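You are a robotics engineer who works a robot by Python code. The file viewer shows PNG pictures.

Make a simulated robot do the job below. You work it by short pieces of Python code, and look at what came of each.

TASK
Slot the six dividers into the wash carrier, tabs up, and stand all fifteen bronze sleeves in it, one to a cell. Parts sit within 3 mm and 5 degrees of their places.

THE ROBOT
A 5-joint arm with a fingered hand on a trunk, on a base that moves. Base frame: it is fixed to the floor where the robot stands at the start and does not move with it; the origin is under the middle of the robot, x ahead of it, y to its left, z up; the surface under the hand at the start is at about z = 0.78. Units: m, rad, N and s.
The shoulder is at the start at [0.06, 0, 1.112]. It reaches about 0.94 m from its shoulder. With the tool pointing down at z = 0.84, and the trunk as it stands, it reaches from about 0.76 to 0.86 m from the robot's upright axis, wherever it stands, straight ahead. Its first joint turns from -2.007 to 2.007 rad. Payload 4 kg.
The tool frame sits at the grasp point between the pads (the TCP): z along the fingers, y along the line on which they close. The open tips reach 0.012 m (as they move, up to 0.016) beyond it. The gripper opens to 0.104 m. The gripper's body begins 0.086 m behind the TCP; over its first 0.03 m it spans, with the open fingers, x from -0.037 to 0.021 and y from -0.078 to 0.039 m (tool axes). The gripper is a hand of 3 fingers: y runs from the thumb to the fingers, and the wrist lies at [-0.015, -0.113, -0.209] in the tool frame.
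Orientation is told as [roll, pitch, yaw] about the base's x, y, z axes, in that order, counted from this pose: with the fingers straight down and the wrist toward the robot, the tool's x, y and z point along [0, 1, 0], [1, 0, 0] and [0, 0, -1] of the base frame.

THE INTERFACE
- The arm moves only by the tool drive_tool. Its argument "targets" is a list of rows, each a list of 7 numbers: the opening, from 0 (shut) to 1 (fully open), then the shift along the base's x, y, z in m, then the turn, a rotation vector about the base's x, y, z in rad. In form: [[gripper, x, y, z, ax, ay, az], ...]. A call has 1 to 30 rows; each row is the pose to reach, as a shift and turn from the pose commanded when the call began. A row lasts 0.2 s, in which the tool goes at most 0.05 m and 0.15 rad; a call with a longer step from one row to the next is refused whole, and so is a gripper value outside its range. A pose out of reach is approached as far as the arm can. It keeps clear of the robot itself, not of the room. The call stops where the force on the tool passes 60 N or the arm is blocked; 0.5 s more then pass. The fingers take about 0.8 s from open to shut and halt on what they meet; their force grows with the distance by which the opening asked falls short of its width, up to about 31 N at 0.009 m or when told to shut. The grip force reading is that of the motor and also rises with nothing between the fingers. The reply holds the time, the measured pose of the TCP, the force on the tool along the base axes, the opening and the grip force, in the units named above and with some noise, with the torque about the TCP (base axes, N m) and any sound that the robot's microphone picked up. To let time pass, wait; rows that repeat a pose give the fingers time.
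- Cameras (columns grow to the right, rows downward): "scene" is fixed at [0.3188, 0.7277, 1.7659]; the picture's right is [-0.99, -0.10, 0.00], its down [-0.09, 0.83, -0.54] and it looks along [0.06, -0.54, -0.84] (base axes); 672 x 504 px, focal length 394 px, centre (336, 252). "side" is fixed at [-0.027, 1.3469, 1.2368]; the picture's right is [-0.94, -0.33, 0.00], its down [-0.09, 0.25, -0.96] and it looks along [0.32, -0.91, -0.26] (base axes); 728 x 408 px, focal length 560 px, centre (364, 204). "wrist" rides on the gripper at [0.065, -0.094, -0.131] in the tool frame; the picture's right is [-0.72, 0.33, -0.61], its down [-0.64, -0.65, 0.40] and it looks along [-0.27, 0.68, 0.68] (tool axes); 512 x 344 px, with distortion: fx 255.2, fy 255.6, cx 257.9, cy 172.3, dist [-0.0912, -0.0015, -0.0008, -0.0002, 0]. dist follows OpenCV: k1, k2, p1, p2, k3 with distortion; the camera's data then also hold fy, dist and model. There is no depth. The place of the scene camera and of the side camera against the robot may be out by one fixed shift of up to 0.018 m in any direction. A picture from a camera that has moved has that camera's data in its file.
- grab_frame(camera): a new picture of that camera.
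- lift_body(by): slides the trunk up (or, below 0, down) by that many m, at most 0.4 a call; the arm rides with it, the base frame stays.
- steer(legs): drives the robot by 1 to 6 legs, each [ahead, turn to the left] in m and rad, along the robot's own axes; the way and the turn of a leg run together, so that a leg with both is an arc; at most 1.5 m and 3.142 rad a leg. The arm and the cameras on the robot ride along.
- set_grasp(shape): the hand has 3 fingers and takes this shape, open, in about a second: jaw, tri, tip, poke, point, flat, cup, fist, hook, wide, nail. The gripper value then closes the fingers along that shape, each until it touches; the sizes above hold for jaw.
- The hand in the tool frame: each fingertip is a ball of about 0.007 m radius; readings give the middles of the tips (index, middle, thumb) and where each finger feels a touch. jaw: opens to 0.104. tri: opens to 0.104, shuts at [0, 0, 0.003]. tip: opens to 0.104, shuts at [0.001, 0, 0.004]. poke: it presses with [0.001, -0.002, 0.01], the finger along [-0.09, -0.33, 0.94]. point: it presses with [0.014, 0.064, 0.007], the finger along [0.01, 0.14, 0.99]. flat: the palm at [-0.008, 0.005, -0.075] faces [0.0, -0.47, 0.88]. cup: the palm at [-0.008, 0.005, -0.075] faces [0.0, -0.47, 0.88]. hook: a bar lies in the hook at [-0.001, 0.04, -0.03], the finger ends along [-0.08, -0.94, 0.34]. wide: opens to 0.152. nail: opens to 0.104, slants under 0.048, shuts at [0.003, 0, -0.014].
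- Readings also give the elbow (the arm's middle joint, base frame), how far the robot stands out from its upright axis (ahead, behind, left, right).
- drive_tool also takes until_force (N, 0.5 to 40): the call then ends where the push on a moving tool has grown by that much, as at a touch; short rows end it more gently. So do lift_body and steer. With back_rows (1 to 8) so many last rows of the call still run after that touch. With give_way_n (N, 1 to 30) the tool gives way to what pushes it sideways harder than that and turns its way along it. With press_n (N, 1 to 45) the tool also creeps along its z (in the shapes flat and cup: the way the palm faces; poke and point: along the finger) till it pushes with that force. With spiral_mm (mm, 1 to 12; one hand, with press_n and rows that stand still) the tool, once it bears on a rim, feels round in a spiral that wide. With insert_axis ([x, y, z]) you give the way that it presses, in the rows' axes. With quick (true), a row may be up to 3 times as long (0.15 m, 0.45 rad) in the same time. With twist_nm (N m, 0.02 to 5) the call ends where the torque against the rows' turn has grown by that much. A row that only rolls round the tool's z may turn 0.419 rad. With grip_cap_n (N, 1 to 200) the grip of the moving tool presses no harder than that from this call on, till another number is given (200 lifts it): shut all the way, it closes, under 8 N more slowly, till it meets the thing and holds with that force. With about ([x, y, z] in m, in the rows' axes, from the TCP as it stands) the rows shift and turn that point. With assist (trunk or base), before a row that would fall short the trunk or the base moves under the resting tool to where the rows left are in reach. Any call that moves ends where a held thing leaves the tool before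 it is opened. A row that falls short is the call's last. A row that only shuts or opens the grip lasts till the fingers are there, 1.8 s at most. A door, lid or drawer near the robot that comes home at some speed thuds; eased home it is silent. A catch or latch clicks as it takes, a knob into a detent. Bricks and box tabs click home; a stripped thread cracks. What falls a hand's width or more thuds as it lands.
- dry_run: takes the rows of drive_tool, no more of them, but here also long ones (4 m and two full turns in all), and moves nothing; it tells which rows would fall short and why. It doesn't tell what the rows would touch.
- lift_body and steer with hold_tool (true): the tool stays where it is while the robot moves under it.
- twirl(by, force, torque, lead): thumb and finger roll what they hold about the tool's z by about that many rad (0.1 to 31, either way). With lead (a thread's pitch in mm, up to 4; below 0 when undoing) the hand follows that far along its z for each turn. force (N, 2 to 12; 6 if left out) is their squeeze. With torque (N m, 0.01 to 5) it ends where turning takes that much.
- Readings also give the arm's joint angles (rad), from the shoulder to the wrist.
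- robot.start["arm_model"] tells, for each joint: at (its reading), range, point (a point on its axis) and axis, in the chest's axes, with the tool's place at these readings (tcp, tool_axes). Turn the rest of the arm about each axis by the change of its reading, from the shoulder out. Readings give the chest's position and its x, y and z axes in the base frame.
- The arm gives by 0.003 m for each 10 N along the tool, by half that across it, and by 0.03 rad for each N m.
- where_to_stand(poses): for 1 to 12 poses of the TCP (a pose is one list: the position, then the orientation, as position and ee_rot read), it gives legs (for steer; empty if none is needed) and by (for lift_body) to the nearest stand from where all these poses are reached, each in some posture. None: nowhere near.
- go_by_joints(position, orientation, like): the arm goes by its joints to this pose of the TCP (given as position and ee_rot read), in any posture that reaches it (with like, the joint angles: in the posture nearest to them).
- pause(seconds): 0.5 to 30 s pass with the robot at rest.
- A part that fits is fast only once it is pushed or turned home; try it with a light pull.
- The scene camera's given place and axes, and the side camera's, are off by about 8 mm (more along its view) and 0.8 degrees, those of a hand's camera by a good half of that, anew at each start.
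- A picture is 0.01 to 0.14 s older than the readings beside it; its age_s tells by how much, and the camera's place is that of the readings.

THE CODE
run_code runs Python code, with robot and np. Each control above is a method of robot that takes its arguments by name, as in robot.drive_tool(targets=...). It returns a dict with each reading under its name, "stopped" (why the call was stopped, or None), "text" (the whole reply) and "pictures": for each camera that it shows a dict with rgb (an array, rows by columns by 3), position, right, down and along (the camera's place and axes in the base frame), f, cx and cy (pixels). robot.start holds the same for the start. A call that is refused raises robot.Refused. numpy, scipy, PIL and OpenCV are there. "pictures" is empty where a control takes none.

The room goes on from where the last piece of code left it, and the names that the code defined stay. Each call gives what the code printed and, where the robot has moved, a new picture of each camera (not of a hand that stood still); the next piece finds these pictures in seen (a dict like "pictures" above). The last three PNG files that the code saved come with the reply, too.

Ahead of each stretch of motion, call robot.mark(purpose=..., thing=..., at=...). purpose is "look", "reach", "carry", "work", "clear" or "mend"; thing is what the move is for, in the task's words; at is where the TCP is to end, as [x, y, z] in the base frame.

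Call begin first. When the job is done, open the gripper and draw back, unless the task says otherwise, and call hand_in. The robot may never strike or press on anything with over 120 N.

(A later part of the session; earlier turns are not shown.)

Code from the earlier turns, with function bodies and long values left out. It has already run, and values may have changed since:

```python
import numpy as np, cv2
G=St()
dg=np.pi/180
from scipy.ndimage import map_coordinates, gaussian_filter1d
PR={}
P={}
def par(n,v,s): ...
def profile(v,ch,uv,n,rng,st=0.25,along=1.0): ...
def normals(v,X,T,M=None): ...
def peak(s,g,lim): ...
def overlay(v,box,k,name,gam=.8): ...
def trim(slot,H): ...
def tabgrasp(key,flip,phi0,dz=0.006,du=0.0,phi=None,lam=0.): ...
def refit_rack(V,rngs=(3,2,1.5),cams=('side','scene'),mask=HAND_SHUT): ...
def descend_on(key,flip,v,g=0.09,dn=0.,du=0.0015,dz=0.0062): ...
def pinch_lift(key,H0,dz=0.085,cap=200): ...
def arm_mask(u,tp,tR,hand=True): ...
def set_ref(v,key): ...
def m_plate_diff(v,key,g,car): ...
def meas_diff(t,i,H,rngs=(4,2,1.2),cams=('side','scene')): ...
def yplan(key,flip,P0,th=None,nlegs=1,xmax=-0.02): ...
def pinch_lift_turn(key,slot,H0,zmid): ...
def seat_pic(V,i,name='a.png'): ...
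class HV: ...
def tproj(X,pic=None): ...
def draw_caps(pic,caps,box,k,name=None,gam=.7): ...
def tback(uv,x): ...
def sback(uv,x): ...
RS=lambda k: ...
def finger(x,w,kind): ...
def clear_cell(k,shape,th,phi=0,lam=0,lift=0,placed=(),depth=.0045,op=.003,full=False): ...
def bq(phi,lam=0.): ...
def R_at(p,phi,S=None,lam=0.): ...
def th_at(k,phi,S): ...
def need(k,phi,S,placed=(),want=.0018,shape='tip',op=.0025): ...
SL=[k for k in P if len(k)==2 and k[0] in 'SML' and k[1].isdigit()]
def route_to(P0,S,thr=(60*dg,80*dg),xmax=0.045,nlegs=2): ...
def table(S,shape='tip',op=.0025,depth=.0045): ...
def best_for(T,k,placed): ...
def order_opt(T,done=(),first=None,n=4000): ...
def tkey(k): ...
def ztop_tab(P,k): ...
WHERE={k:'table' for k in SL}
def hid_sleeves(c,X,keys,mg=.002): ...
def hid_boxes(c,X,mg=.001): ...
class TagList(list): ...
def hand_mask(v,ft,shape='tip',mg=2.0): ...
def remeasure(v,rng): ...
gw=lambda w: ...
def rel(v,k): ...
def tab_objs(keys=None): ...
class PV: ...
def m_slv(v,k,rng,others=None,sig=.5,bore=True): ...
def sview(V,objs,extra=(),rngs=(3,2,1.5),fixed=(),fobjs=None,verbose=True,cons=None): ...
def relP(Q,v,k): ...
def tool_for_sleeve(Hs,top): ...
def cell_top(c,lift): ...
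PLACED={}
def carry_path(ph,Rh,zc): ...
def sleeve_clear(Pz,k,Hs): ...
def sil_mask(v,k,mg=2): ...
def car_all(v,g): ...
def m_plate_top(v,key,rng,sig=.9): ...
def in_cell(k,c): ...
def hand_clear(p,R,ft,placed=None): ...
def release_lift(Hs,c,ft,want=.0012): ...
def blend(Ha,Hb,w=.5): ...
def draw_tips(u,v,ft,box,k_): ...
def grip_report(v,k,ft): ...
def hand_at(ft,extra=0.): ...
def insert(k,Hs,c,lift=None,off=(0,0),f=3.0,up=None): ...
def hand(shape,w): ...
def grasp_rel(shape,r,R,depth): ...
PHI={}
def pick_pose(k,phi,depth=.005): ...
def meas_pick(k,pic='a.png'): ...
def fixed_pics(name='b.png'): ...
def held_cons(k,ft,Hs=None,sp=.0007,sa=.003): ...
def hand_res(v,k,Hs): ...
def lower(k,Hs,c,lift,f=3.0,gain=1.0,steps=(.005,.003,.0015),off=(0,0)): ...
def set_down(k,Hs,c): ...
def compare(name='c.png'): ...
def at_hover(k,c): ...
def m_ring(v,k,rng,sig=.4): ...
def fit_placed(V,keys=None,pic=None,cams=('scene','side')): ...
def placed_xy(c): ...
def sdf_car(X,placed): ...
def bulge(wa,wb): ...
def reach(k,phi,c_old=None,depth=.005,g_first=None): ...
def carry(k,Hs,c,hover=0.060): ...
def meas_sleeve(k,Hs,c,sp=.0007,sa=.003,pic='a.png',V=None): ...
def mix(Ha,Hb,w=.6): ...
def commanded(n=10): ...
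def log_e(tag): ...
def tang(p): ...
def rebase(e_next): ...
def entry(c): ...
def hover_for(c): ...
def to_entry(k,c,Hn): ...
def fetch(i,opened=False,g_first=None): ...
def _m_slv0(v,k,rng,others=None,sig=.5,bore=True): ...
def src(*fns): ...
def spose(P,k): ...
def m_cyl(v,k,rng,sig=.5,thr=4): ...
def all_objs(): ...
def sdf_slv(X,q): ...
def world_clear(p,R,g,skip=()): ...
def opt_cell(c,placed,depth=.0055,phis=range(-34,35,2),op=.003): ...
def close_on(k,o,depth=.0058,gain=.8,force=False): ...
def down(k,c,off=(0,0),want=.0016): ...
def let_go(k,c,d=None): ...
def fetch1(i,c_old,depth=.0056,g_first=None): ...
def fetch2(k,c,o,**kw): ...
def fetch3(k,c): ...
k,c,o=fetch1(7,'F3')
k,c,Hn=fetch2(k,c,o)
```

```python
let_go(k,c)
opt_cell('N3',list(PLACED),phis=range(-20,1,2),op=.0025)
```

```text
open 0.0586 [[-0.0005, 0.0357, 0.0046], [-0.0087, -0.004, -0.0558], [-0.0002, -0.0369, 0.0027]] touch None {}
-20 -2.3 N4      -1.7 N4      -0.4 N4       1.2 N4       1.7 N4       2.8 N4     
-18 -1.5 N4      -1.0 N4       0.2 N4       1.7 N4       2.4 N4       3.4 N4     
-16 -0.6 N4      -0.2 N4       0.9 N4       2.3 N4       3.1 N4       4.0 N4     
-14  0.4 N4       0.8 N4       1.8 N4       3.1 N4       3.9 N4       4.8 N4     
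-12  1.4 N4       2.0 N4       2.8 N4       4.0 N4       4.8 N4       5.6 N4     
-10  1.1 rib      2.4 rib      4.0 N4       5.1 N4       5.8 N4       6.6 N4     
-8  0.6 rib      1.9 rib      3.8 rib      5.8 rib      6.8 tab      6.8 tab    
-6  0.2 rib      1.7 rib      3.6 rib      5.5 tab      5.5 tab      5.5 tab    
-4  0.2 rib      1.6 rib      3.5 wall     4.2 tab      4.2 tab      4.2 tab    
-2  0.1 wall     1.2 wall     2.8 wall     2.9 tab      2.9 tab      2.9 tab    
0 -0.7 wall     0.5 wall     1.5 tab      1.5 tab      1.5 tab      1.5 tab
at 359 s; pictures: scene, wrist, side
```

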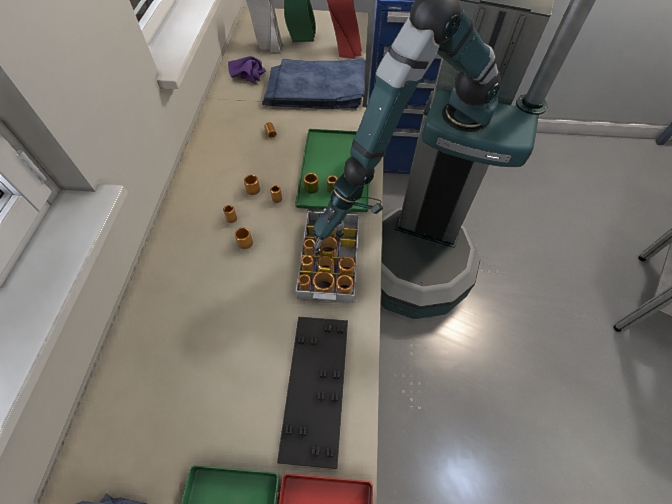

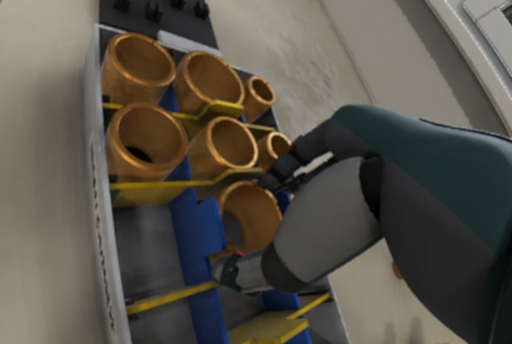

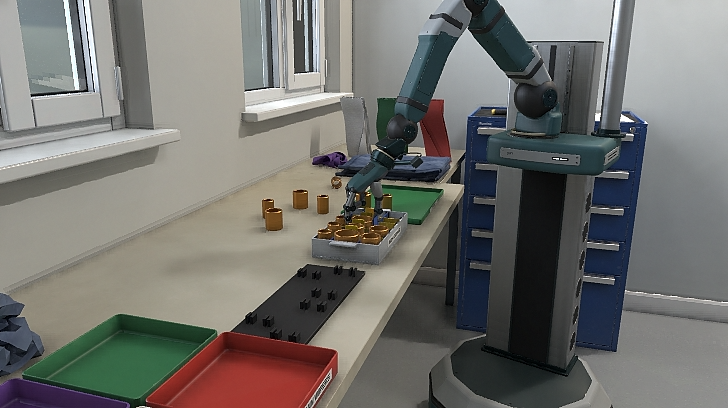

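```python
PHI['N3']=-10*dg
k,c,o=fetch1(8,'C3')
```

```text
12 rows; clear [(4, 'tab'), (4, 'tab'), (9, 'M4'), (6, 'M4'), (6, 'M4')] elbow 2.31
{'stopped': None, 'time': 361.8, 'position': [0.4958, -0.1344, 0.832], 'ee_rot': [-0.173, -0.004, 0.507], 'wrist_force': [-0.1, -0.1, 0.4], 'moment': [-0.06, -0.01, 0.01], 'grip_width': 0.0553, 'grip_force': 0.1}
[[-0.0003, 0.0348, 0.0035], [-0.0094, -0.0039, -0.0466], [-0.0003, -0.0344, 0.003]] None
{'w119': (147, 0.42)}
view [-0.2  1.  -0.1 -0.2 -1.  -0.9] eb [0.0001] sleeve [-0.3  0.4] landing [-1.  -0.  -0.4]
pinch line off axis 0.4 mm; gaps idx 5.3 th 7.1; depth idx 6.4 th 6.1
error vs command (radial, tangential, z) ('M4 pick', np.float64(-0.7), np.float64(-0.2), np.float64(-0.5))
{'plscene': (189, 0.29), 'plside': (142, 0.34)}
{'F5:S1': [0.6, 1.6], 'C5:L1': [0.0, 0.3], 'N5:M1': [1.1, 1.4], 'F4:S2': [0.1, -1.9], 'C4:M2': [0.5, -0.1], 'N4:M3': [-0.7, 0.1], 'F3:S4': [0.3, 0.5], 'C3:L2': [0.6, -0.2]}
at 362 s; pictures: scene, wrist, side, a.png, b.png
```

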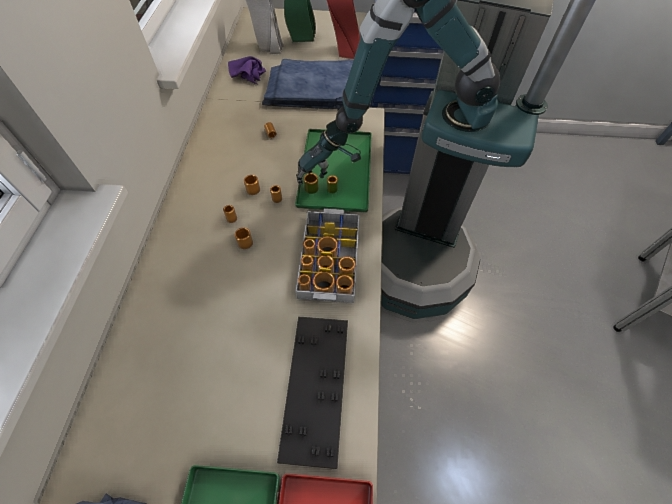

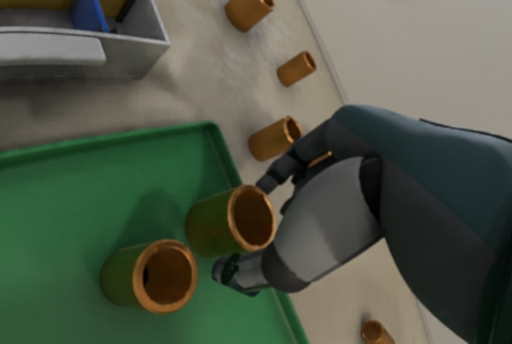

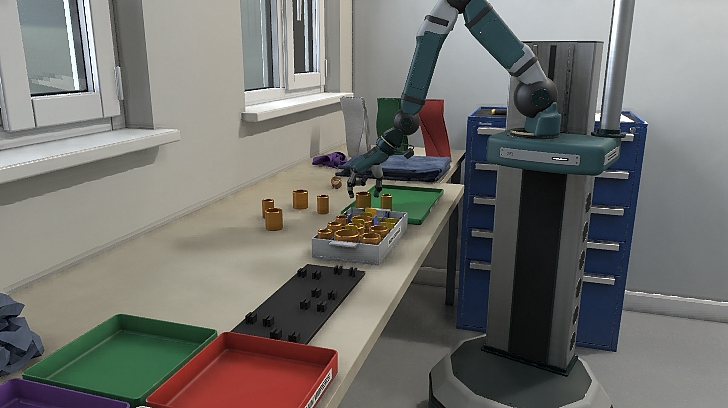

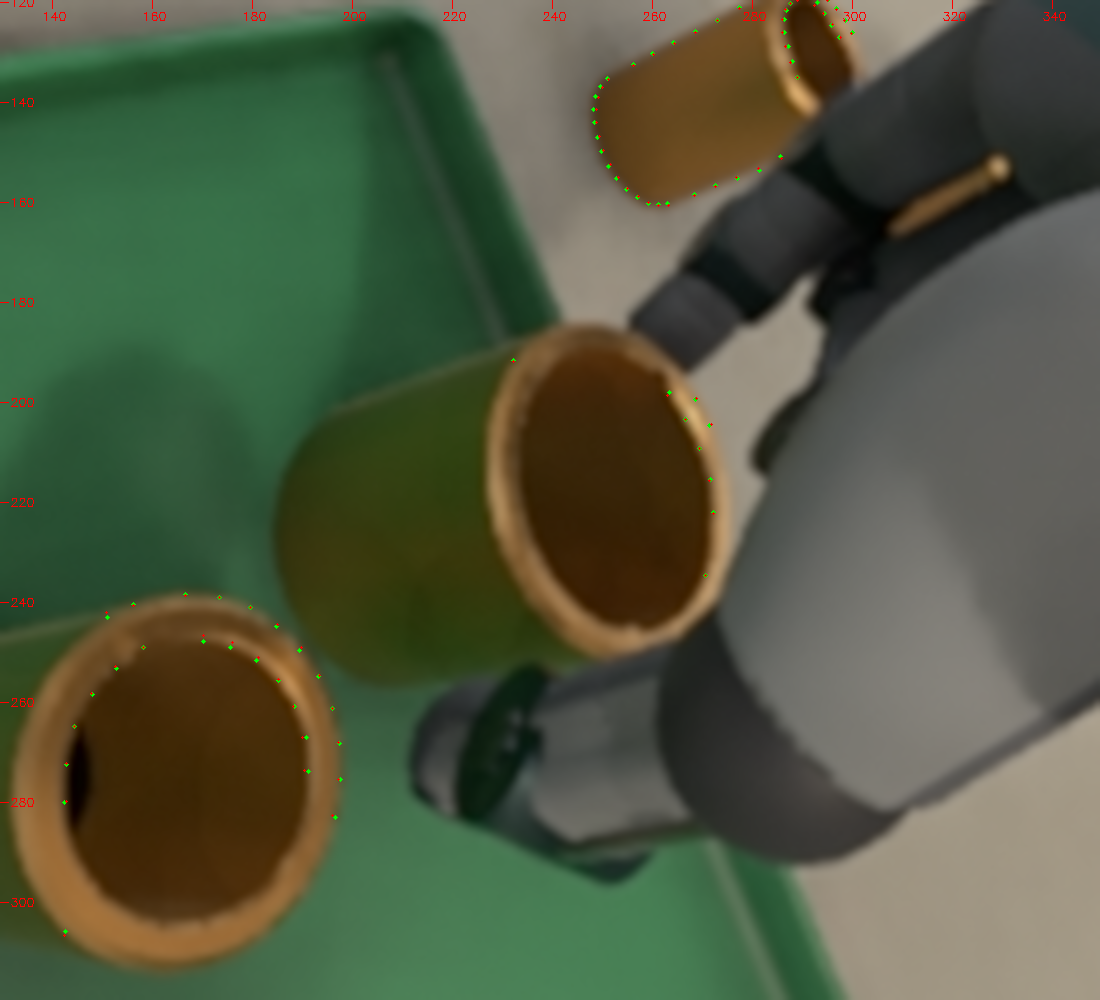

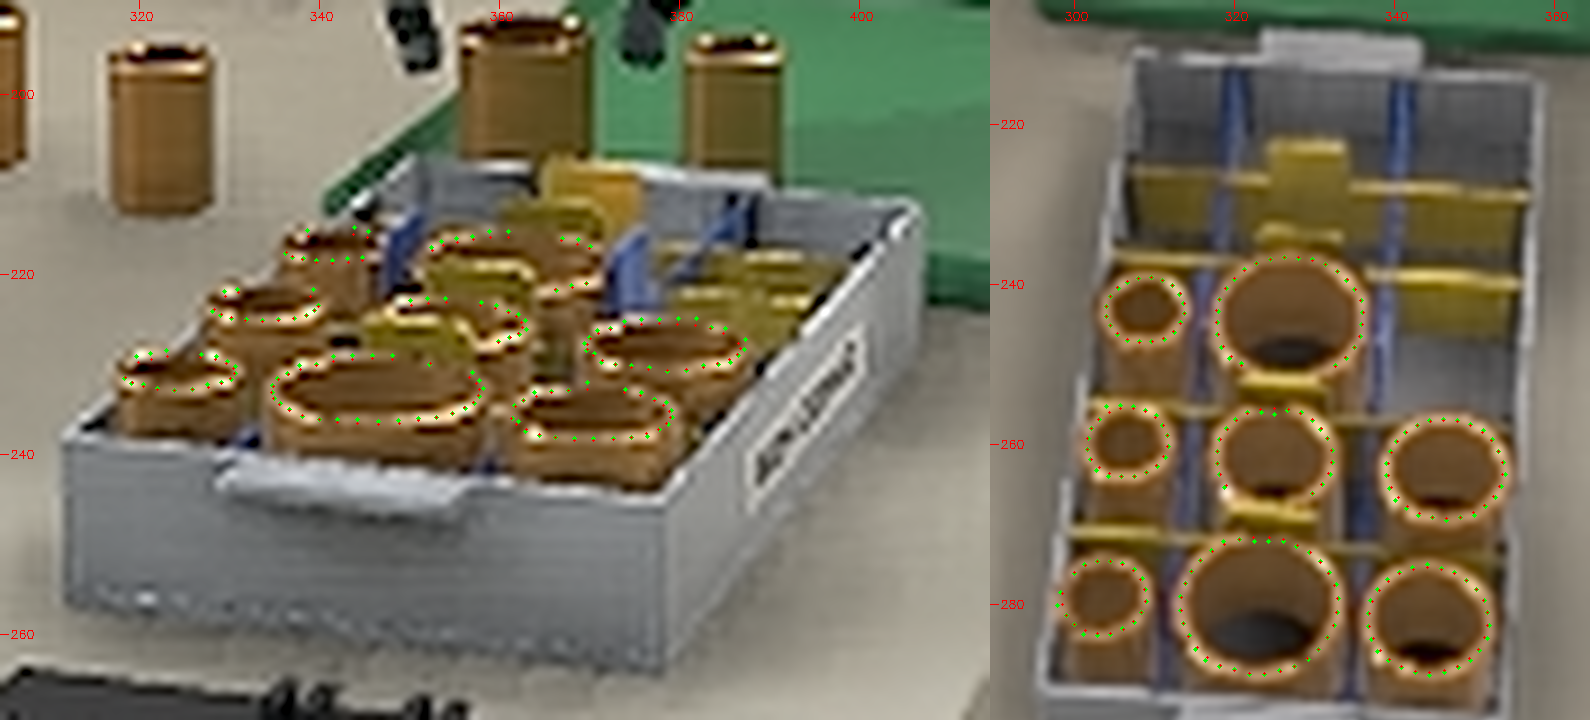

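```python
keepP=P[k].copy()
vv=sview(G.V,tab_objs()+[lambda v,g:m_cyl(v,'M4',g,thr=3),lambda v,g:m_cyl(v,'S6',g,thr=3)],[k]); print(((P[k]-PR[k][0])*1000).round(1),(P['v'+vv.name]*1000).round(1))
o2=grip_report(vv,k,G.V['r']['fingertips']); overlay(vv,(90,120,330,330),5,'a.png')
```

```text
{'w120': (185, 0.52)}
[-1.4  1.7] [ 0.8  0.9 -1.3  0.4 -5.   1.2]
pinch line off axis 2.6 mm; gaps idx 6.5 th 6.1; depth idx 7.5 th 7.5
at 362 s; pictures: a.png
```

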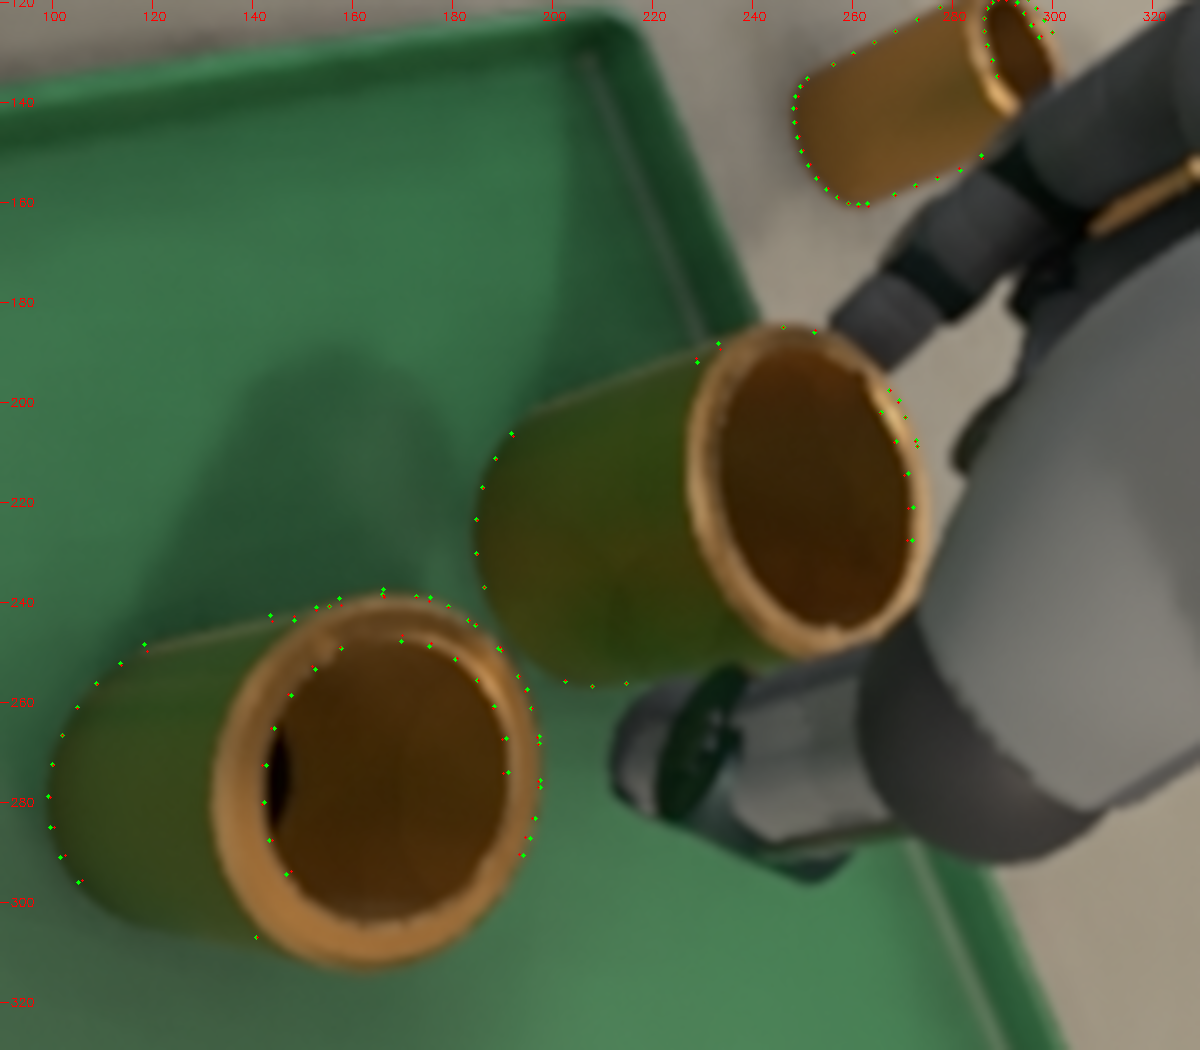

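```python
def m_cyl(v,k,rng,sig=.5,thr=4,ch='nb'):
    if ch not in v.ch:
        a=v.pic['f32']; v.ch['rb']=(a[...,0]-a[...,2])/(a.sum(2)+30)*300; v.ch['nb']=-a[...,2]; v.ch['lin']=a[...,0]*.45-a[...,2]
    t,R=spose(P,k); c=v.cam(P)[0]; r_=RS(k); L=P['sg'][3]; l=(c-t)@R; a0=np.arctan2(l[1],l[0]); h=np.arccos(r_/np.hypot(l[0],l[1]))
    pts=[];T=[];M=[]
    for s_ in(1,-1):
        u=np.array([np.cos(a0+s_*h),np.sin(a0+s_*h),0])
        for z in np.linspace(-.004,-L+.004,9): pts.append(u*r_+[0,0,z]); T.append([0,0,1.]); M.append(u)
    for z,nz in((0,1),(-L,-1)):
        facing=(l[2]-z)*nz>0
        for a in (np.linspace(a0+h+.15,a0+2*np.pi-h-.15,12) if facing else np.linspace(a0-h+.15,a0+h-.15,12)):
            u=np.array([np.cos(a),np.sin(a),0]); pts.append(u*r_+[0,0,z]); T.append([-u[1],u[0],0]); M.append(u+[0,0,nz])
    pts=np.array(pts); T=np.array(T); M=np.array(M)
    def f(P):
        t,R=spose(P,k); return t+pts@R.T
    X=f(P); uv,n,ok=normals(v,X,T@R.T,M@R.T); cen=v.proj(P,t-R[:,2]*L/2)[0]; n*=np.sign(((uv-cen)*n).sum(1))[:,None]
    ok&=~hid_sleeves(c,X,[o for o in SL if o!=k and WHERE[o] in('table','placed')])
    s,I=profile(v,ch,uv,n,rng+3,along=.7); g=-gaussian_filter1d(I,3,axis=1,order=1)/.25; o,b,kk=peak(s,g,rng); i=np.where(ok&kk&(b>thr))[0]
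    if len(i): v.meas.append((f,i,uv[i]+n[i]*o[i,None],n[i],sig)); v.tags.append((k,'cyl'))
P[k]=keepP.copy(); keep6=P['S6'].copy(); PR['S6']=(keep6.copy(),np.array([.001,.001]))
for ch in('nb','lin'):
    P[k]=keepP.copy(); P['S6']=keep6.copy()
    vv=sview(G.V,tab_objs()+[lambda v,g:m_cyl(v,'M4',g,thr=3,ch=ch),lambda v,g:m_cyl(v,'S6',g,thr=3,ch=ch)],[k,'S6']); print(ch,((P[k]-PR[k][0])*1000).round(1),((P['S6']-keep6)*1000).round(1),(P['v'+vv.name]*1000).round(1))
    o2=grip_report(vv,k,G.V['r']['fingertips'])
    for f,sel,m,n,s_ in vv.meas[-2:]: print(dict(zip(sel.tolist(),((m-vv.proj(P,f(P)[sel]))*n).sum(1).round(1).tolist())))
overlay(vv,(90,120,330,330),5,'a.png')
```

```text
{'w121': (210, 0.56)}
nb [-1.2  1.6] [ 0.3 -1. ] [ 1.7  0.7 -1.9  1.5 -6.1  3.4]
pinch line off axis 3.1 mm; gaps idx 7.2 th 5.6; depth idx 8.1 th 8.2
{8: -0.2, 11: -0.5, 12: -0.2, 13: -0.2, 14: -0.1, 15: -0.1, 16: -0.3, 17: -0.1, 25: 0.8, 28: 0.1, 29: 0.5, 30: 0.5, 31: 0.9, 32: 0.7, 33: 0.4, 34: 0.4, 35: 0.3, 36: 0.1, 40: 0.2, 41: 0.0}
{0: 0.5, 3: -0.2, 4: 0.2, 5: 0.3, 6: 0.2, 7: 0.5, 8: 0.3, 12: -0.1, 13: -0.2, 14: -0.1, 15: -0.1, 16: -0.0, 17: -0.0, 20: 0.7, 21: 0.5, 22: 0.3, 23: -0.1, 24: 0.9, 27: -0.8, 28: -0.7, 30: 0.3, 32: 1.5, 33: 1.1, 34: 0.8, 35: 0.6, 36: 0.6, 37: 0.6, 38: 0.4, 39: 0.2, 40: 0.1, 41: 0.3}
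{'w122': (219, 0.53)}
lin [-1.2  1.9] [ 0.3 -0.9] [ 1.9  0.7 -2.1  1.7 -6.5  3.6]
pinch line off axis 3.4 mm; gaps idx 7.2 th 5.6; depth idx 8.2 th 8.3
{8: 0.2, 9: 0.2, 10: -0.1, 11: -0.8, 12: -0.1, 13: -0.1, 14: 0.1, 15: 0.1, 16: -0.1, 17: -0.0, 24: 0.1, 25: 0.3, 28: -0.2, 29: 0.3, 30: 0.6, 31: 0.6, 32: 0.3, 33: 0.1, 34: 0.1, 35: 0.0, 36: -0.0, 40: 0.4, 41: 0.3}
{0: 0.8, 2: 0.4, 3: 0.0, 4: 0.5, 5: 0.6, 6: 0.3, 7: 0.4, 8: 0.2, 9: 1.3, 10: 0.5, 11: 0.3, 12: -0.6, 18: 0.8, 19: 0.4, 20: 0.2, 21: -0.0, 22: -0.1, 23: -0.1, 24: 0.2, 25: 0.7, 26: -0.6, 27: 0.3, 28: -0.2, 29: -0.7, 31: 1.5, 32: 1.2, 33: 0.8, 34: 0.5, 35: 0.3, 36: 0.3, 37: 0.3, 38: 0.2, 39: 0.0, 40: -0.0, 41: 0.2}
at 362 s; pictures: a.png
```

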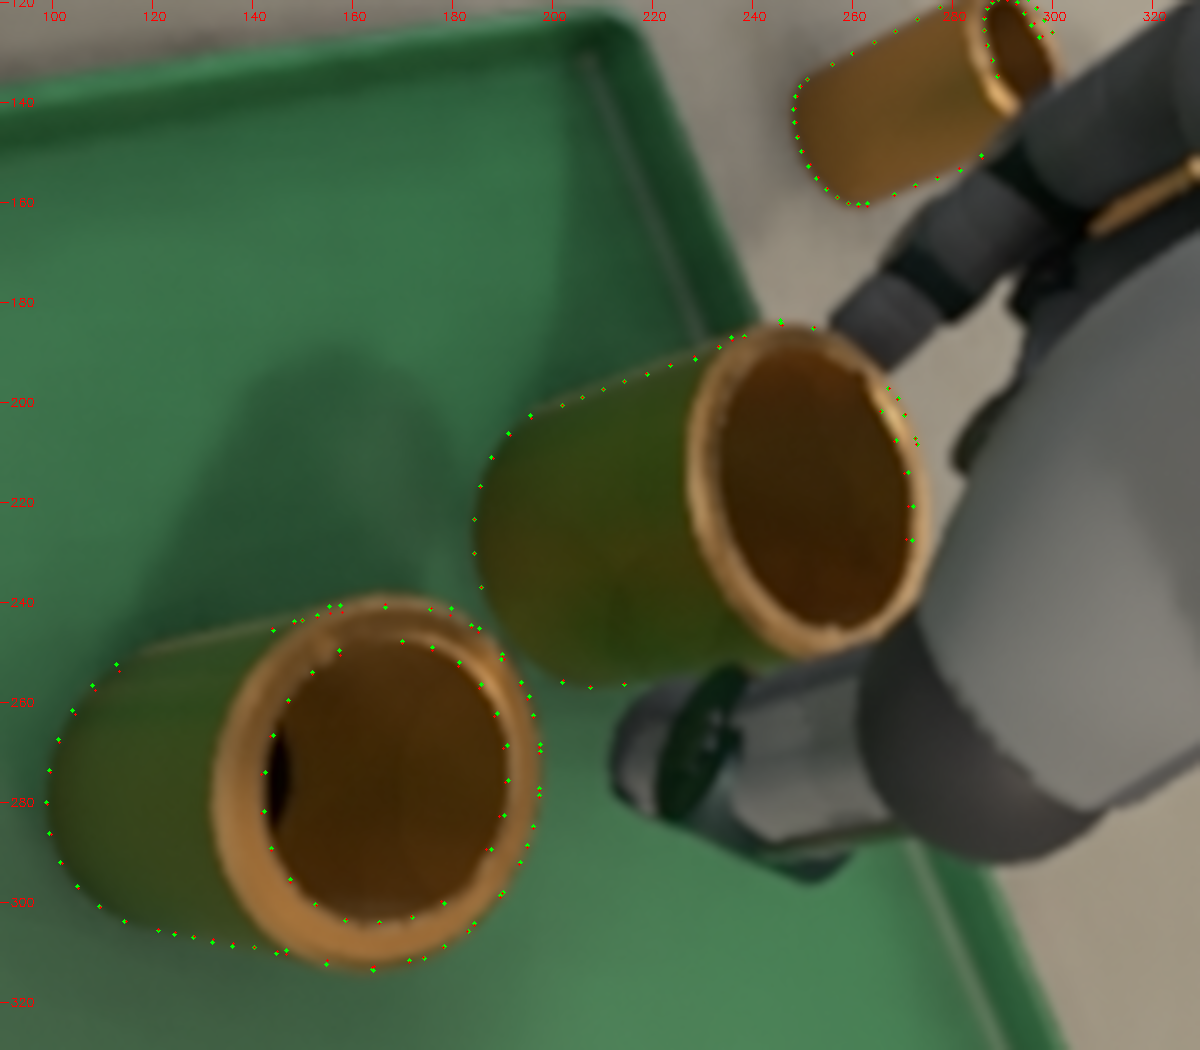

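```python
def m_cyl(v,k,rng,sig=.5,thr=4,ch='lin',ex=.0013,eb=True):
    if ch not in v.ch:
        a=v.pic['f32']; v.ch['rb']=(a[...,0]-a[...,2])/(a.sum(2)+30)*300; v.ch['nb']=-a[...,2]; v.ch['lin']=a[...,0]*.45-a[...,2]
    t,R=spose(P,k); c=v.cam(P)[0]; r_=RS(k); L=P['sg'][3]+ex; l=(c-t)@R; a0=np.arctan2(l[1],l[0]); h=np.arccos(r_/np.hypot(l[0],l[1]))
    pts=[];T=[];M=[]
    for s_ in(1,-1):
        u=np.array([np.cos(a0+s_*h),np.sin(a0+s_*h),0])
        for z in np.linspace(-.004,-L+.004,9): pts.append(u*r_+[0,0,z]); T.append([0,0,1.]); M.append(u)
    for z,nz in((0,1),(-L,-1)):
        facing=(l[2]-z)*nz>0
        for a in (np.linspace(a0+h+.15,a0+2*np.pi-h-.15,12) if facing else np.linspace(a0-h+.15,a0+h-.15,12)):
            u=np.array([np.cos(a),np.sin(a),0]); pts.append(u*r_+[0,0,z]); T.append([-u[1],u[0],0]); M.append(u+[0,0,nz])
    pts=np.array(pts); T=np.array(T); M=np.array(M); U=M*[1,1,0]; e='eb'+v.name
    if e not in P: par(e,[0.],[.00025])
    def f(P):
        t,R=spose(P,k); return t+(pts+(U*P[e][0] if eb else 0))@R.T
    X=f(P); uv,n,ok=normals(v,X,T@R.T,M@R.T); cen=v.proj(P,t-R[:,2]*L/2)[0]; n*=np.sign(((uv-cen)*n).sum(1))[:,None]
    ok&=~hid_sleeves(c,X,[o for o in SL if o!=k and WHERE[o] in('table','placed')])
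    s,I=profile(v,ch,uv,n,rng+3,along=.7); g=-gaussian_filter1d(I,3,axis=1,order=1)/.25; o,b,kk=peak(s,g,rng); i=np.where(ok&kk&(b>thr))[0]
    if len(i): v.meas.append((f,i,uv[i]+n[i]*o[i,None],n[i],sig)); v.tags.append((k,'cyl'))
for ch in('nb','lin'):
    P[k]=keepP.copy(); P['S6']=keep6.copy()
    vv=sview(G.V,tab_objs()+[lambda v,g:m_cyl(v,'M4',g,thr=3,ch=ch),lambda v,g:m_cyl(v,'S6',g,thr=3,ch=ch)],[k,'S6']); print(ch,((P[k]-PR[k][0])*1000).round(1),((P['S6']-keep6)*1000).round(1),(P['v'+vv.name]*1000).round(1),P['eb'+vv.name])
    o2=grip_report(vv,k,G.V['r']['fingertips'])
    for f,sel,m,n,s_ in vv.meas[-2:]: print(dict(zip(sel.tolist(),((m-vv.proj(P,f(P)[sel]))*n).sum(1).round(1).tolist())))
overlay(vv,(90,120,330,330),5,'a.png')
```

```text
{'w123': (215, 0.41)}
nb [-0.7  1.3] [ 0.  -1.2] [ 0.9  0.7 -1.1  0.7 -3.8  2.1] [0.0002]
pinch line off axis 2.2 mm; gaps idx 6.1 th 6.5; depth idx 7.3 th 7.2
{8: -0.2, 11: -0.4, 12: -0.1, 13: -0.1, 14: -0.0, 15: -0.0, 16: -0.2, 17: -0.1, 24: -0.3, 25: 0.4, 28: -0.0, 29: 0.5, 30: 0.5, 31: 0.8, 32: 0.6, 33: 0.2, 34: 0.1, 35: 0.0, 36: -0.2, 40: 0.1, 41: -0.0}
{0: 0.2, 2: 0.6, 3: -0.4, 4: 0.0, 5: 0.1, 6: 0.2, 7: 0.4, 8: 0.2, 12: -0.2, 13: -0.3, 14: -0.3, 15: -0.3, 16: -0.2, 17: -0.2, 18: 0.6, 19: 0.6, 20: 0.4, 21: 0.2, 22: 0.2, 23: -0.3, 24: 0.7, 25: 1.4, 27: -0.9, 28: -0.8, 30: 0.2, 31: 1.6, 32: 1.1, 33: 0.7, 34: 0.3, 35: 0.2, 36: 0.1, 37: 0.2, 38: 0.0, 39: -0.1, 40: -0.1, 41: 0.2}
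{'w124': (213, 0.4)}
lin [-0.7  1.5] [-0. -1.] [ 0.8  0.7 -1.   0.7 -3.1  1.9] [0.0003]
pinch line off axis 2.3 mm; gaps idx 6.0 th 6.6; depth idx 7.2 th 7.1
{8: 0.2, 9: 0.2, 10: 0.1, 11: -0.7, 12: -0.0, 13: 0.0, 14: 0.1, 15: 0.2, 16: 0.0, 17: 0.1, 24: -0.3, 25: 0.0, 28: -0.3, 29: 0.3, 30: 0.6, 31: 0.5, 32: 0.3, 33: 0.0, 34: -0.1, 35: -0.2, 36: -0.3, 40: 0.2, 41: 0.2}
{0: 0.6, 2: 0.2, 3: 0.1, 4: 0.4, 5: 0.5, 6: 0.4, 7: 0.5, 8: 0.3, 9: 0.9, 10: 0.1, 11: -0.0, 12: -0.9, 18: 0.6, 19: 0.2, 20: 0.0, 21: -0.2, 22: -0.3, 23: -0.3, 24: -0.0, 25: 0.4, 26: -0.8, 27: 0.0, 28: -0.5, 31: 1.1, 32: 0.8, 33: 0.4, 34: 0.0, 35: -0.1, 36: -0.1, 37: -0.0, 38: -0.1, 39: -0.1, 40: -0.1, 41: 0.2}
at 362 s; pictures: a.png
```

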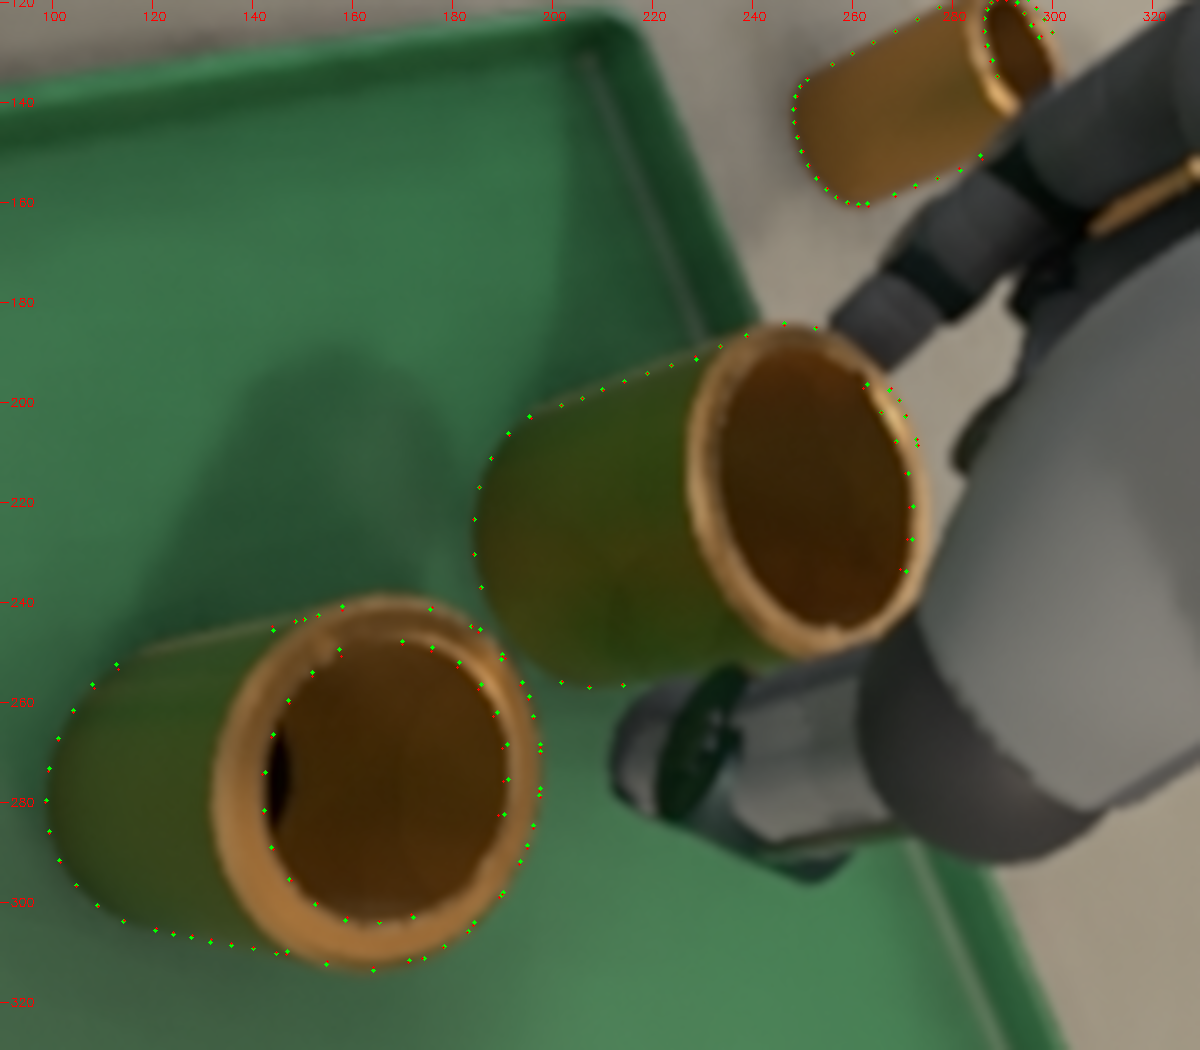

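```python
EXTRA=[lambda v,g:m_cyl(v,'M4',g,thr=3,sig=.7)]
def tab_objs(keys=None): return [lambda v,g,k=k:m_slv(v,k,g) for k in (keys or SL) if WHERE[k]=='table']+EXTRA
P[k]=(P[k]+keepP)/2; P['S6']=(P['S6']+keep6)/2
Hs,o=close_on(k,(.0012,o[1],o[2])); G.Hs=Hs; overlay(G.vp,(130,120,350,320),5,'a.png'); print(Hs); EXTRA=[]
```

```text
correction [-0.1  1.3  0.3] not needed
None 0.0377 16.5 [-0.7, 0.0, 0.0] [[0.0001, 0.0268, 0.0045], [-0.0091, -0.0046, -0.0523], [0.0005, -0.0256, 0.0032]] [[0.0013, 0.0234, 0.0036], None, [0.0008, -0.021, 0.0028]]
view [-0.   0.3 -0.7  0.5 -1.9 -0.1] moved [-1.7  0.6 -0.   1.1  0.5] landing [ 0.1 -0.5 -0.6]
pinch line off axis 2.3 mm; gaps idx -1.7 th -2.5; depth idx 7.9 th 7.0
(array([ 0.0004,  0.0016, -0.0021]), array([-0.1744,  0.0062, -0.9846]))
at 363 s; pictures: scene, wrist, side, a.png
```

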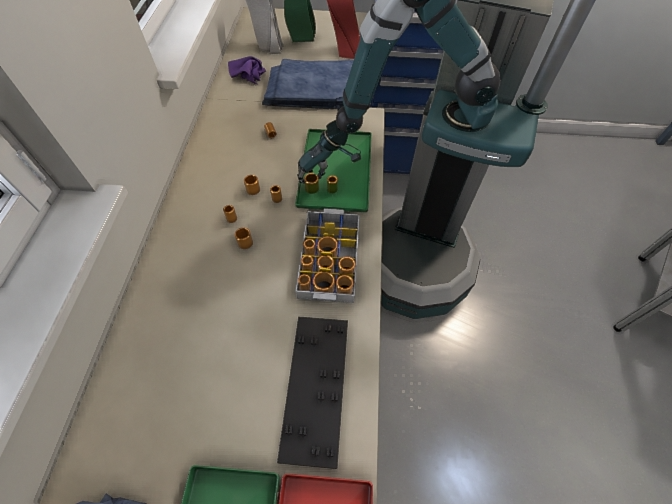

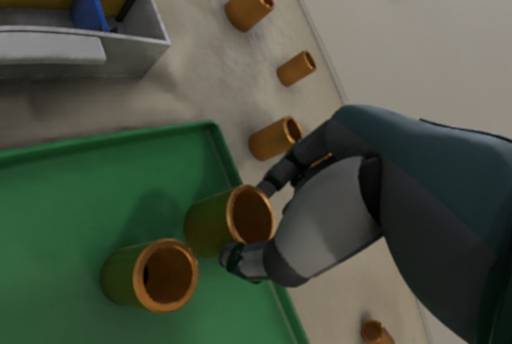

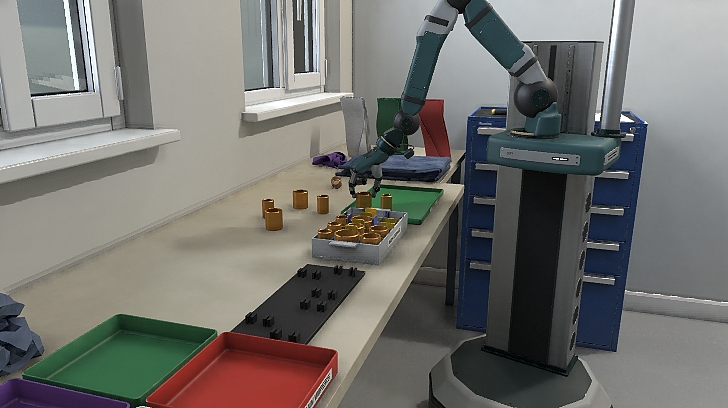

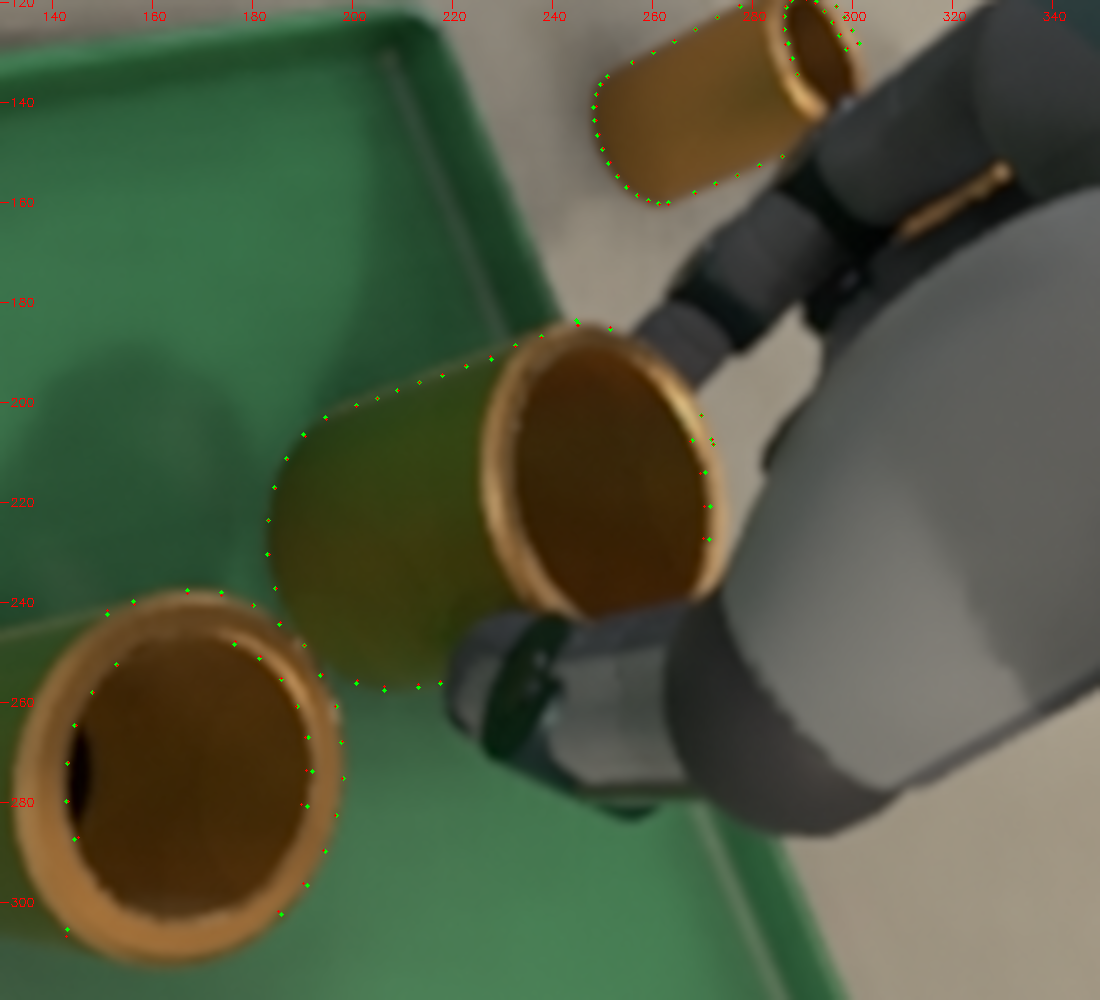

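```python
k,c,Hn=fetch3(k,c)
```

```text
11 rows, clearance 0.016 elbow 2.24 2.36
{'stopped': None, 'time': 366.0, 'position': [0.3537, 0.1127, 0.9035], 'ee_rot': [-0.17, 0.0, 1.11], 'wrist_force': [-0.2, -0.5, -2.2], 'moment': [-0.03, 0.02, -0.02], 'grip_width': 0.038, 'grip_force': 15.6}
[[0.0001, 0.0268, 0.0045], [-0.009, -0.0022, -0.0582], [0.0002, -0.0252, 0.002]] [[-0.0006, 0.0234, 0.0042], None, [0.0007, -0.0198, 0.0034]]
{'w126': (285, 0.35), 'w126side': (15, 0.37), 'w126scene': (12, 0.53), 'c': (2400, 0.04)}
placed seen {'F5': [2.2, 2.1], 'C5': [0.5, -0.7], 'N5': [1.5, 0.8], 'F4': [1.6, -1.4], 'C4': [1.7, -0.1], 'N4': [-0.0, -0.4]}
view [-0.7  1.1 -0.3 -0.1 -1.6  0.1] in-hand change [0.9 0.1 1.2]
pinch line off axis 3.0 mm; gaps idx -1.7 th -2.7; depth idx 6.6 th 4.5
M4 in N3: bottom off [-3.9 -1.3] top off [-3.7 -1. ] mm, over floor 69.7, tilt 0.5 deg
landing [-3.1 -1.5 -1.9]
outline change px {8: 3.0, 9: 2.6}
release (np.float64(0.0), (np.float64(0.0023), 'div:i0'))
error vs command (radial, tangential, z) ('N3 hover', np.float64(-3.2), np.float64(1.7), np.float64(-1.9))
at 366 s; pictures: scene, wrist, side, a.png, b.png, c.png
```

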